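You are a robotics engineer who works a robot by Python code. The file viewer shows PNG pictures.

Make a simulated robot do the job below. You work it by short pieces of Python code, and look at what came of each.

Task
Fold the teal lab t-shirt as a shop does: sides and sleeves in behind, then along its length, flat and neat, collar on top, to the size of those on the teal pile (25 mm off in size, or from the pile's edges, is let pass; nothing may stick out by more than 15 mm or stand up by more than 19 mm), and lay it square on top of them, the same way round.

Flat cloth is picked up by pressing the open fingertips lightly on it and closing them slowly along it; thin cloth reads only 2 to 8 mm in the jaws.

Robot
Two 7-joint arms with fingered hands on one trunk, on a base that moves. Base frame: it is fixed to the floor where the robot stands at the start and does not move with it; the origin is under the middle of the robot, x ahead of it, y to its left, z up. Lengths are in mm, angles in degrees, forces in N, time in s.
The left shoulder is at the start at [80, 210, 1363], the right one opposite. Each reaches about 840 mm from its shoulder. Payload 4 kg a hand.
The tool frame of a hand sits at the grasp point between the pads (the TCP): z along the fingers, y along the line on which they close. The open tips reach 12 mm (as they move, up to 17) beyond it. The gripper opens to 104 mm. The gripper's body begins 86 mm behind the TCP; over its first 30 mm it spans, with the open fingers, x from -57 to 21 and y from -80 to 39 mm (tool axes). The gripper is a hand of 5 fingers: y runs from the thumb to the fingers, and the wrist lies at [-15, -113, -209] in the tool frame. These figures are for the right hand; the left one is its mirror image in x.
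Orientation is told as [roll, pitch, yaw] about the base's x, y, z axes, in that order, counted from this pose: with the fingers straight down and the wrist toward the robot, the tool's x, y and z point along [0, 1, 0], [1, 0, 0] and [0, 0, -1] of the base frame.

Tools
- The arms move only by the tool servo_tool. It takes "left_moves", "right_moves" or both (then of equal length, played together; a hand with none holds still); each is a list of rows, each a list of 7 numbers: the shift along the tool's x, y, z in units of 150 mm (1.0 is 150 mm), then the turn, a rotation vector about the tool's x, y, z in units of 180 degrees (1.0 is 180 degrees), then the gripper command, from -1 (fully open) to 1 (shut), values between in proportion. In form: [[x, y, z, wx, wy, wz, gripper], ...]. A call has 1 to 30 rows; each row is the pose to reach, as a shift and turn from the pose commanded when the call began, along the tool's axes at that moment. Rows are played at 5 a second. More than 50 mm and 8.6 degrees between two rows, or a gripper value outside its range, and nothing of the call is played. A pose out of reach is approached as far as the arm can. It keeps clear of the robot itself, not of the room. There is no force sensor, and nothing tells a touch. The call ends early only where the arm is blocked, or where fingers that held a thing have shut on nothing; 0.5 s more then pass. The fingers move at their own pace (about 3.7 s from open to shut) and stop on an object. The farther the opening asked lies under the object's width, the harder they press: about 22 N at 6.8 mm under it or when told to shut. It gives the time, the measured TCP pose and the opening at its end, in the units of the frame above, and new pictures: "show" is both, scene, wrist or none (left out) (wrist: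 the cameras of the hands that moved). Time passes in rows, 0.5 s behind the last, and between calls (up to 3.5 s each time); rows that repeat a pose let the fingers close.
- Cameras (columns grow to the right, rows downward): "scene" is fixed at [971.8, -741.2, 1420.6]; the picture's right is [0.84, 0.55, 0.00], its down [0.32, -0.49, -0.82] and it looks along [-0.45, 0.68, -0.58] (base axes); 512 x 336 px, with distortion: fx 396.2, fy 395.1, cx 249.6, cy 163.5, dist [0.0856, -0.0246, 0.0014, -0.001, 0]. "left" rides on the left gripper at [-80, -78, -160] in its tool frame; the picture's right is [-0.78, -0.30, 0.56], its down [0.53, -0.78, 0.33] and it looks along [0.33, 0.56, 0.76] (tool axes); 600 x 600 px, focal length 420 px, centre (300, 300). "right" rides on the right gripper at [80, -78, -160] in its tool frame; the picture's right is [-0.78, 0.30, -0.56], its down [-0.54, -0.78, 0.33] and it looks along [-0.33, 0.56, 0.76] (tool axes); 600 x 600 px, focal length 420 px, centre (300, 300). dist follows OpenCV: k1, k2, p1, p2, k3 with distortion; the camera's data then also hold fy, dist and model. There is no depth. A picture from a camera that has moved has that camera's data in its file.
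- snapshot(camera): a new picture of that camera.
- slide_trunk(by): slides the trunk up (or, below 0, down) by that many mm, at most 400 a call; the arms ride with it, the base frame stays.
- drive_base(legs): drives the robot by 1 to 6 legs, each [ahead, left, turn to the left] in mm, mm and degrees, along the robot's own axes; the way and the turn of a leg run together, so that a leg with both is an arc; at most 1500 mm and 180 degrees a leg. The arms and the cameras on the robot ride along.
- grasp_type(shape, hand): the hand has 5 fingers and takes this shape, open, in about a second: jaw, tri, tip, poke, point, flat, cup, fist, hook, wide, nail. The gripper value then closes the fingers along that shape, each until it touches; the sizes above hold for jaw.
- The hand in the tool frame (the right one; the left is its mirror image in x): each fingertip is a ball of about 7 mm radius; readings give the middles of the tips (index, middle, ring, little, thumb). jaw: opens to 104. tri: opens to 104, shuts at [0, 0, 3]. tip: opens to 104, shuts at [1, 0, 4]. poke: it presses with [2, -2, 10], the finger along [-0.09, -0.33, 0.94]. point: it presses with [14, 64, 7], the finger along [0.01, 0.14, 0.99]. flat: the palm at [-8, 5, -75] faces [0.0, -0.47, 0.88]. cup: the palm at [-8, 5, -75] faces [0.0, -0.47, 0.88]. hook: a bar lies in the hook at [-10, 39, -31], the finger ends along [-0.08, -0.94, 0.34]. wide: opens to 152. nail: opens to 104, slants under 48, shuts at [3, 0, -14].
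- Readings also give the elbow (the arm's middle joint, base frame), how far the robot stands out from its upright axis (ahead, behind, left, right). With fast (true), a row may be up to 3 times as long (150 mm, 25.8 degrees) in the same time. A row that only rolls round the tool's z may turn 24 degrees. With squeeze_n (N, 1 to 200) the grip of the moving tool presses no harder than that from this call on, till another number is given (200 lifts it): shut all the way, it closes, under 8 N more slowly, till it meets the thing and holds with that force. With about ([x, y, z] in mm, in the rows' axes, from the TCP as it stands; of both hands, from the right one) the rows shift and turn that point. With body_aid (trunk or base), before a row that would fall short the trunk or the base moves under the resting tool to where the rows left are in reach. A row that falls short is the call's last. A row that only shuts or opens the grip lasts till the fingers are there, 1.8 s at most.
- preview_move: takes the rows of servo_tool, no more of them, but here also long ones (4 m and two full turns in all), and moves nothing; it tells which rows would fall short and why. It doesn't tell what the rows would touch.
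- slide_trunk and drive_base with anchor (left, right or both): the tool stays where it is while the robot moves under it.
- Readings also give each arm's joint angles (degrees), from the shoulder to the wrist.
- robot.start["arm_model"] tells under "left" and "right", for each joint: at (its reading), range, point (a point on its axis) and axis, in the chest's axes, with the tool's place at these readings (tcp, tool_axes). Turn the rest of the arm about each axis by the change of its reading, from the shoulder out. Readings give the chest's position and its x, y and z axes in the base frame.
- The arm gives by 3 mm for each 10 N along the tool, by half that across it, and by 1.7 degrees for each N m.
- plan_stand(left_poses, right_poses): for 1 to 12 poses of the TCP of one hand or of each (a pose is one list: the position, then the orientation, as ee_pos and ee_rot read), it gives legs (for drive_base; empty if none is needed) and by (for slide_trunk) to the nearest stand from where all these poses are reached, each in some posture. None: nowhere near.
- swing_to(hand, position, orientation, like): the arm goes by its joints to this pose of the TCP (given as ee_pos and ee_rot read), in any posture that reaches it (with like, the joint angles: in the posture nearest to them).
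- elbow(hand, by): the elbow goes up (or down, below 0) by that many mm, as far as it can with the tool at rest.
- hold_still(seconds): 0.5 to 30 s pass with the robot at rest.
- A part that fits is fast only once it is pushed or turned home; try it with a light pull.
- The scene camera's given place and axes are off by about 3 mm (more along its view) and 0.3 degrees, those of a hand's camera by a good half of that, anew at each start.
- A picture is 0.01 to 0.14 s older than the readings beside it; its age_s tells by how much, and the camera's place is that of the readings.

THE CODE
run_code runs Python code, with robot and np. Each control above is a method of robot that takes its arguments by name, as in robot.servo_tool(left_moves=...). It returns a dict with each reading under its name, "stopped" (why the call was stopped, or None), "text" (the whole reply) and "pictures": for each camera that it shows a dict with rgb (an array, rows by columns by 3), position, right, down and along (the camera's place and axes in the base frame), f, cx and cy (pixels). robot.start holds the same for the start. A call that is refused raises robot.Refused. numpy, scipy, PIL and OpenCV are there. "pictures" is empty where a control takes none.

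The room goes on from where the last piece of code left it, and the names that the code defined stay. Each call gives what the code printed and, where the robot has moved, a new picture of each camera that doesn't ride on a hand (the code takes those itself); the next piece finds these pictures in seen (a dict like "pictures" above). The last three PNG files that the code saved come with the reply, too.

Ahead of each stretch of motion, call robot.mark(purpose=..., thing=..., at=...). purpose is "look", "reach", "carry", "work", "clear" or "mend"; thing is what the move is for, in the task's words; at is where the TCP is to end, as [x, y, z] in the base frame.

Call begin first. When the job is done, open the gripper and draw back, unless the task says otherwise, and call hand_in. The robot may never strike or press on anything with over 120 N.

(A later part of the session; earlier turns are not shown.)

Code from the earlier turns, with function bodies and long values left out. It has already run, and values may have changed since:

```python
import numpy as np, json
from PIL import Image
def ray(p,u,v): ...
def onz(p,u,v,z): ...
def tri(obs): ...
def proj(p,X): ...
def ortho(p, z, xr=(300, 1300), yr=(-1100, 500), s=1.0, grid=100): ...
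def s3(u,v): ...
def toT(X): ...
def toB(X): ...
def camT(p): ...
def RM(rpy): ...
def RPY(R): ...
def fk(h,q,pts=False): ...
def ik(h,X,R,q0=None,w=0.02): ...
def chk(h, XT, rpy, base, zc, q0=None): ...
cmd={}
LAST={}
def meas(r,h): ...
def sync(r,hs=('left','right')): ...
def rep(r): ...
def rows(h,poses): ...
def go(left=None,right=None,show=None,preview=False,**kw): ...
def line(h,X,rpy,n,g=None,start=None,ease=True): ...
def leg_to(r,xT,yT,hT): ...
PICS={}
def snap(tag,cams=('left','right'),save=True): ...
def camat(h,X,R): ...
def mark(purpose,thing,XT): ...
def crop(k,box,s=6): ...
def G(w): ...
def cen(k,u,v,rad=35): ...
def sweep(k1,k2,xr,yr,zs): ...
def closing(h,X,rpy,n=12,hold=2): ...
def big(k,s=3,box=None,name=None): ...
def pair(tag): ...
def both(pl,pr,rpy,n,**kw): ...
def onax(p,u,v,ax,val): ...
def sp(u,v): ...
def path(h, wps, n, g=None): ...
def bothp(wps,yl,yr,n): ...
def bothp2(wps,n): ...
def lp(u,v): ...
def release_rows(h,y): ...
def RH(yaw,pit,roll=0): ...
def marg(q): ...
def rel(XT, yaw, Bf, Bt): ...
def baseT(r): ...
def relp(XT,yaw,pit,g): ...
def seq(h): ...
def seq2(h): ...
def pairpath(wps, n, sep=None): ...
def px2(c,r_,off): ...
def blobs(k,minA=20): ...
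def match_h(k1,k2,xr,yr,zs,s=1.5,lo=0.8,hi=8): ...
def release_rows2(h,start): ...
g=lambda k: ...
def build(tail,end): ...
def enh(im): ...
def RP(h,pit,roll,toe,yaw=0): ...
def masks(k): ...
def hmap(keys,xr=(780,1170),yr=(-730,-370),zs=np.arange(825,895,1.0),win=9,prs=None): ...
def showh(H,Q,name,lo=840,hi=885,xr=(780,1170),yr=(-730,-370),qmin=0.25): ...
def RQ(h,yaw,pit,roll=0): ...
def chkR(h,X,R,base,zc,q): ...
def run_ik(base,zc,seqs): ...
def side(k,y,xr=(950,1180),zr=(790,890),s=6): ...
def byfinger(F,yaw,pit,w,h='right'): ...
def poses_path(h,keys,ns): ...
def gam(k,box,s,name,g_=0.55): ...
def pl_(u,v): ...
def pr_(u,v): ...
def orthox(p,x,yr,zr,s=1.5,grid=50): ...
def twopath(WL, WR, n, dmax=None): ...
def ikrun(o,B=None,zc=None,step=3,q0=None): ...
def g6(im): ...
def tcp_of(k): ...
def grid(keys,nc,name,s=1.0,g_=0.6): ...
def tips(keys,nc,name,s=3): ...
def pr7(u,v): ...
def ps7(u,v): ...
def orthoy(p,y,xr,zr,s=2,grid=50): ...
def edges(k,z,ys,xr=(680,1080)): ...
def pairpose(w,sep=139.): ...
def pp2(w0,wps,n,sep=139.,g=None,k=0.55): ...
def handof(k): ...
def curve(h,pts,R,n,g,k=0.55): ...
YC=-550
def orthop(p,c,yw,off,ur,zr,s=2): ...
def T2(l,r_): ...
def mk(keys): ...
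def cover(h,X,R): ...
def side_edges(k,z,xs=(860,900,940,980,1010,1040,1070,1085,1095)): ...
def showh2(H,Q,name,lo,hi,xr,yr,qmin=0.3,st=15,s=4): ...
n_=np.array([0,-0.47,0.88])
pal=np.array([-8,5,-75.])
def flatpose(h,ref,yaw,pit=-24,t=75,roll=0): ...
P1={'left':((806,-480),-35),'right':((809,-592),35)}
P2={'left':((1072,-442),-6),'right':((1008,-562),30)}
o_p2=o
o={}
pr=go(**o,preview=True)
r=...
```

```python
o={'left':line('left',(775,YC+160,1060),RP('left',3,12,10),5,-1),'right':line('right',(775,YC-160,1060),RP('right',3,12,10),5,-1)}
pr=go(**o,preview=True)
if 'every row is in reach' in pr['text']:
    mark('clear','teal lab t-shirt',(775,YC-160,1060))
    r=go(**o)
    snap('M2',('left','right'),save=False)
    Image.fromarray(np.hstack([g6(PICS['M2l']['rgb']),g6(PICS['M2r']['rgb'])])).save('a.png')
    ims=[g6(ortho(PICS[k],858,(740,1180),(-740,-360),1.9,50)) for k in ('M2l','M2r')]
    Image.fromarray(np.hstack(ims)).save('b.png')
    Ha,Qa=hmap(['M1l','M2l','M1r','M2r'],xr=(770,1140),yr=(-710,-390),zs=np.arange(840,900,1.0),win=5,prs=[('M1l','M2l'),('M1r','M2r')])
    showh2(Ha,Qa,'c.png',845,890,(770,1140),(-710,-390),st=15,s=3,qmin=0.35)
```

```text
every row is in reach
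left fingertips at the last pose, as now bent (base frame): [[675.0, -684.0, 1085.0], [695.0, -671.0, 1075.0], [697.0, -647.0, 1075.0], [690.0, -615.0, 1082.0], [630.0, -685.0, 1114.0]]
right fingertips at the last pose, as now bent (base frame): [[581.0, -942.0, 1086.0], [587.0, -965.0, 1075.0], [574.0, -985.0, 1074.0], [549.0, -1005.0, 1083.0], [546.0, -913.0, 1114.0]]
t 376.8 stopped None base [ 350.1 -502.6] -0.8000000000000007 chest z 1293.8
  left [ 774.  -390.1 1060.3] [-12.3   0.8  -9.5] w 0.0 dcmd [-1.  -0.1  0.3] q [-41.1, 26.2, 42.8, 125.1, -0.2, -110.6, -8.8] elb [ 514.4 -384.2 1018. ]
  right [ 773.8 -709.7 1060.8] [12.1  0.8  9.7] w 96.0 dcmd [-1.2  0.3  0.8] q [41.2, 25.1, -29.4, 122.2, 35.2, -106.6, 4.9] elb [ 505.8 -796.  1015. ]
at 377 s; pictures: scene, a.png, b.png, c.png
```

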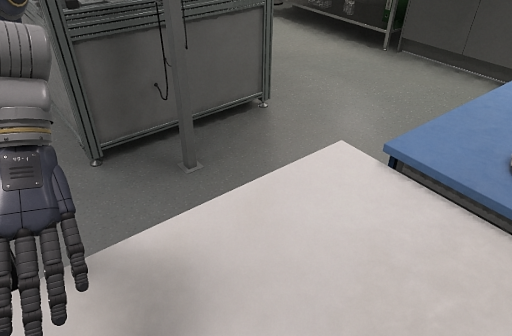

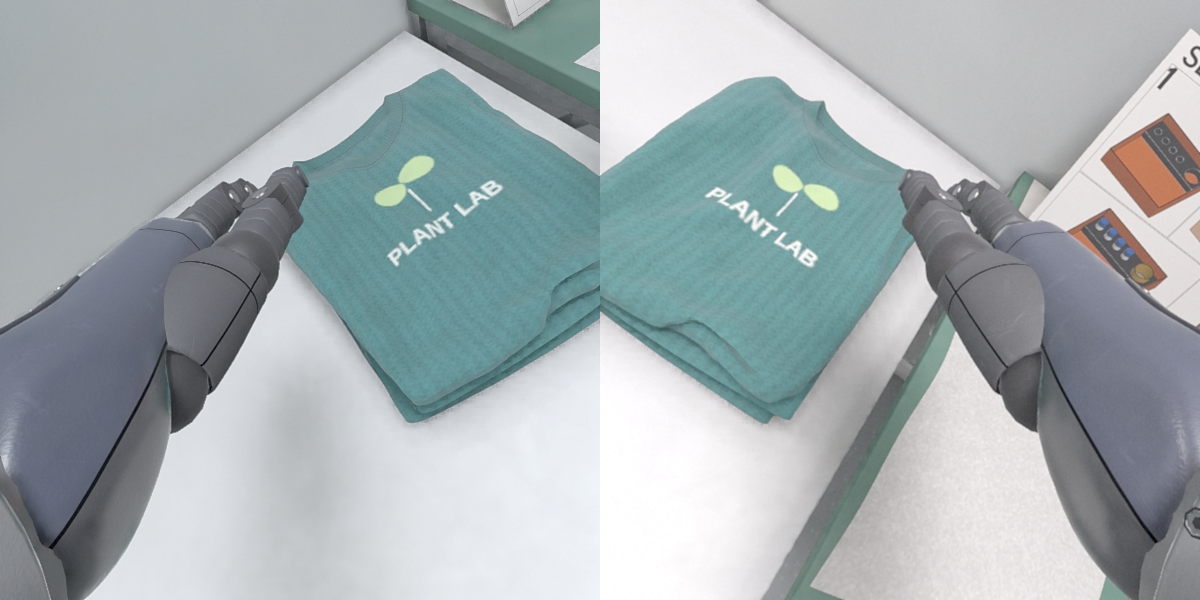

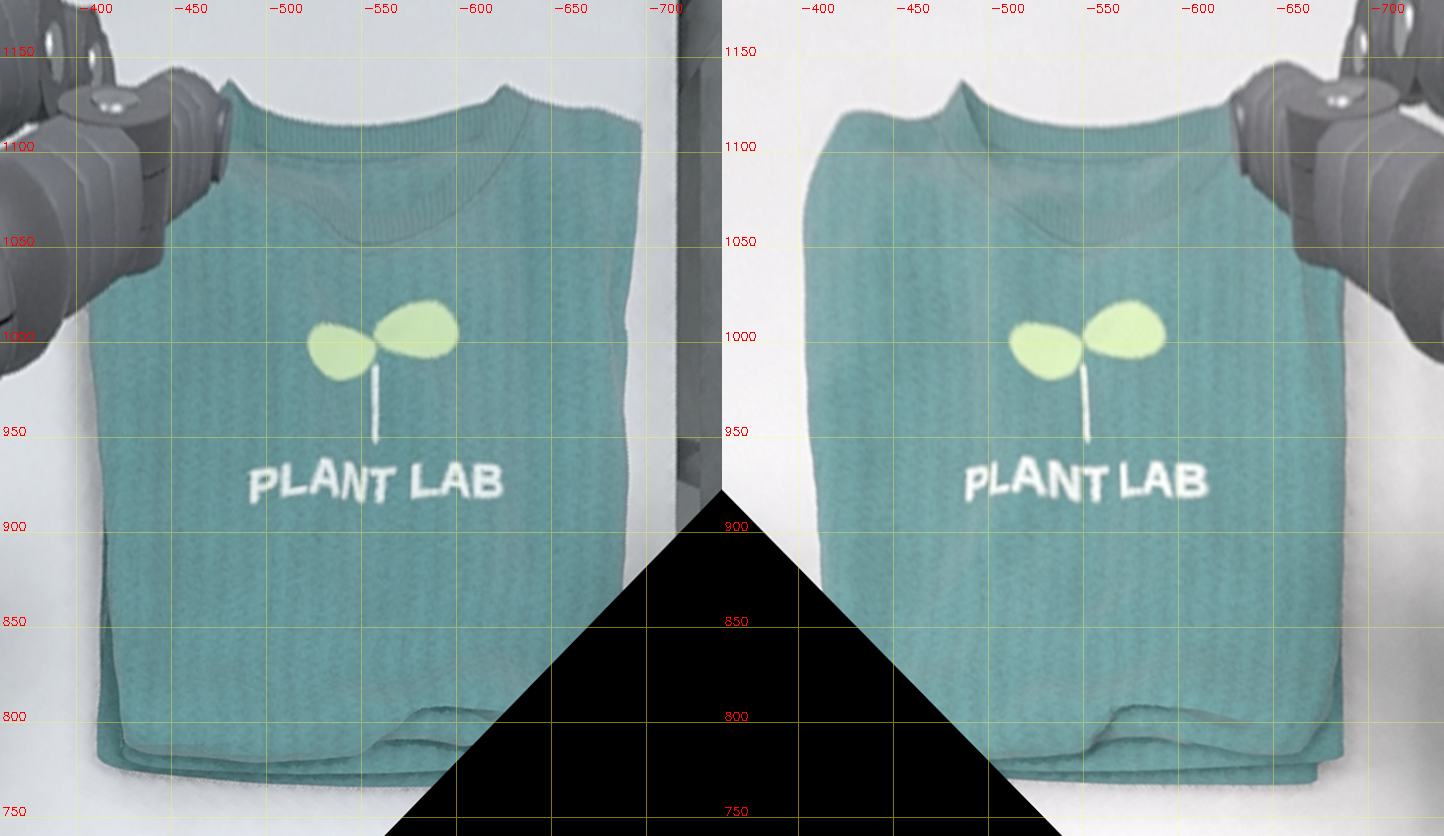

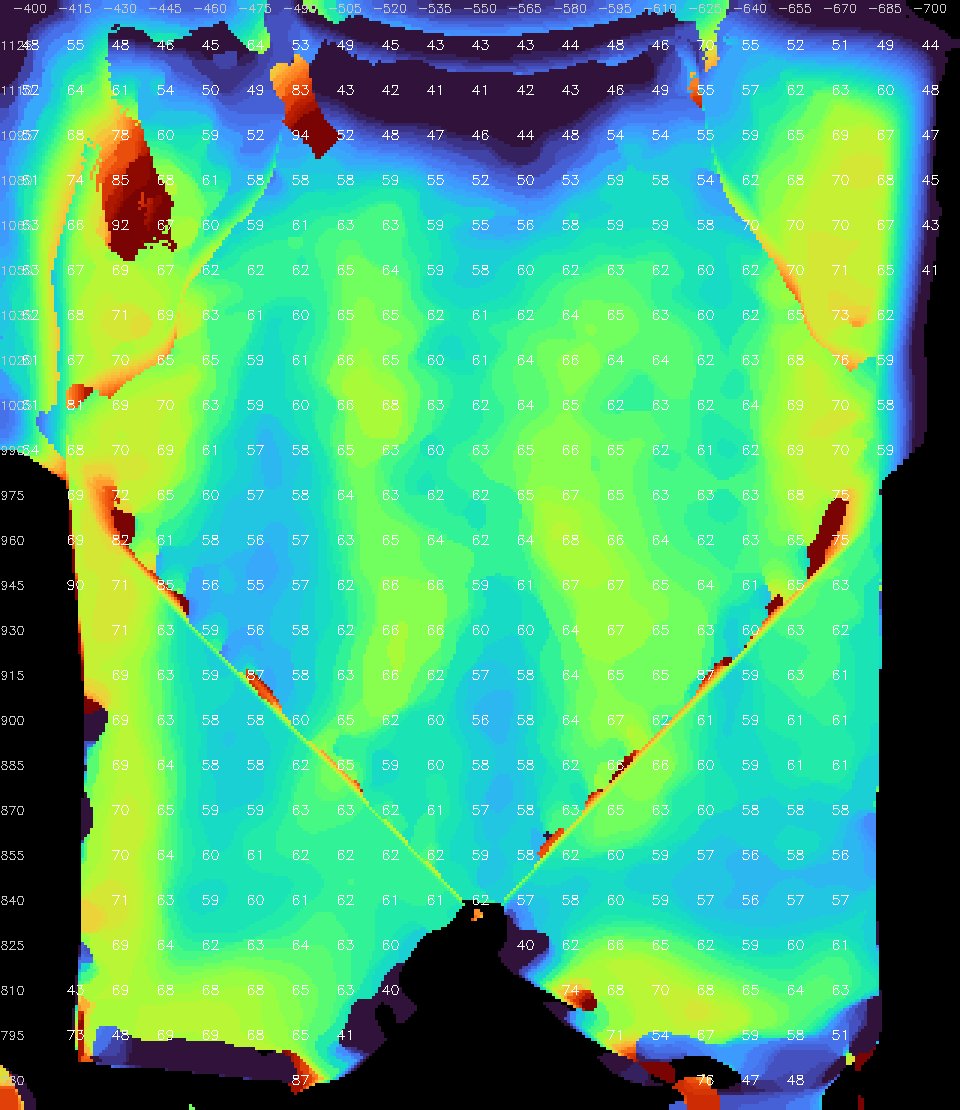

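Request:
hand_in()

```text
Handed in.
```

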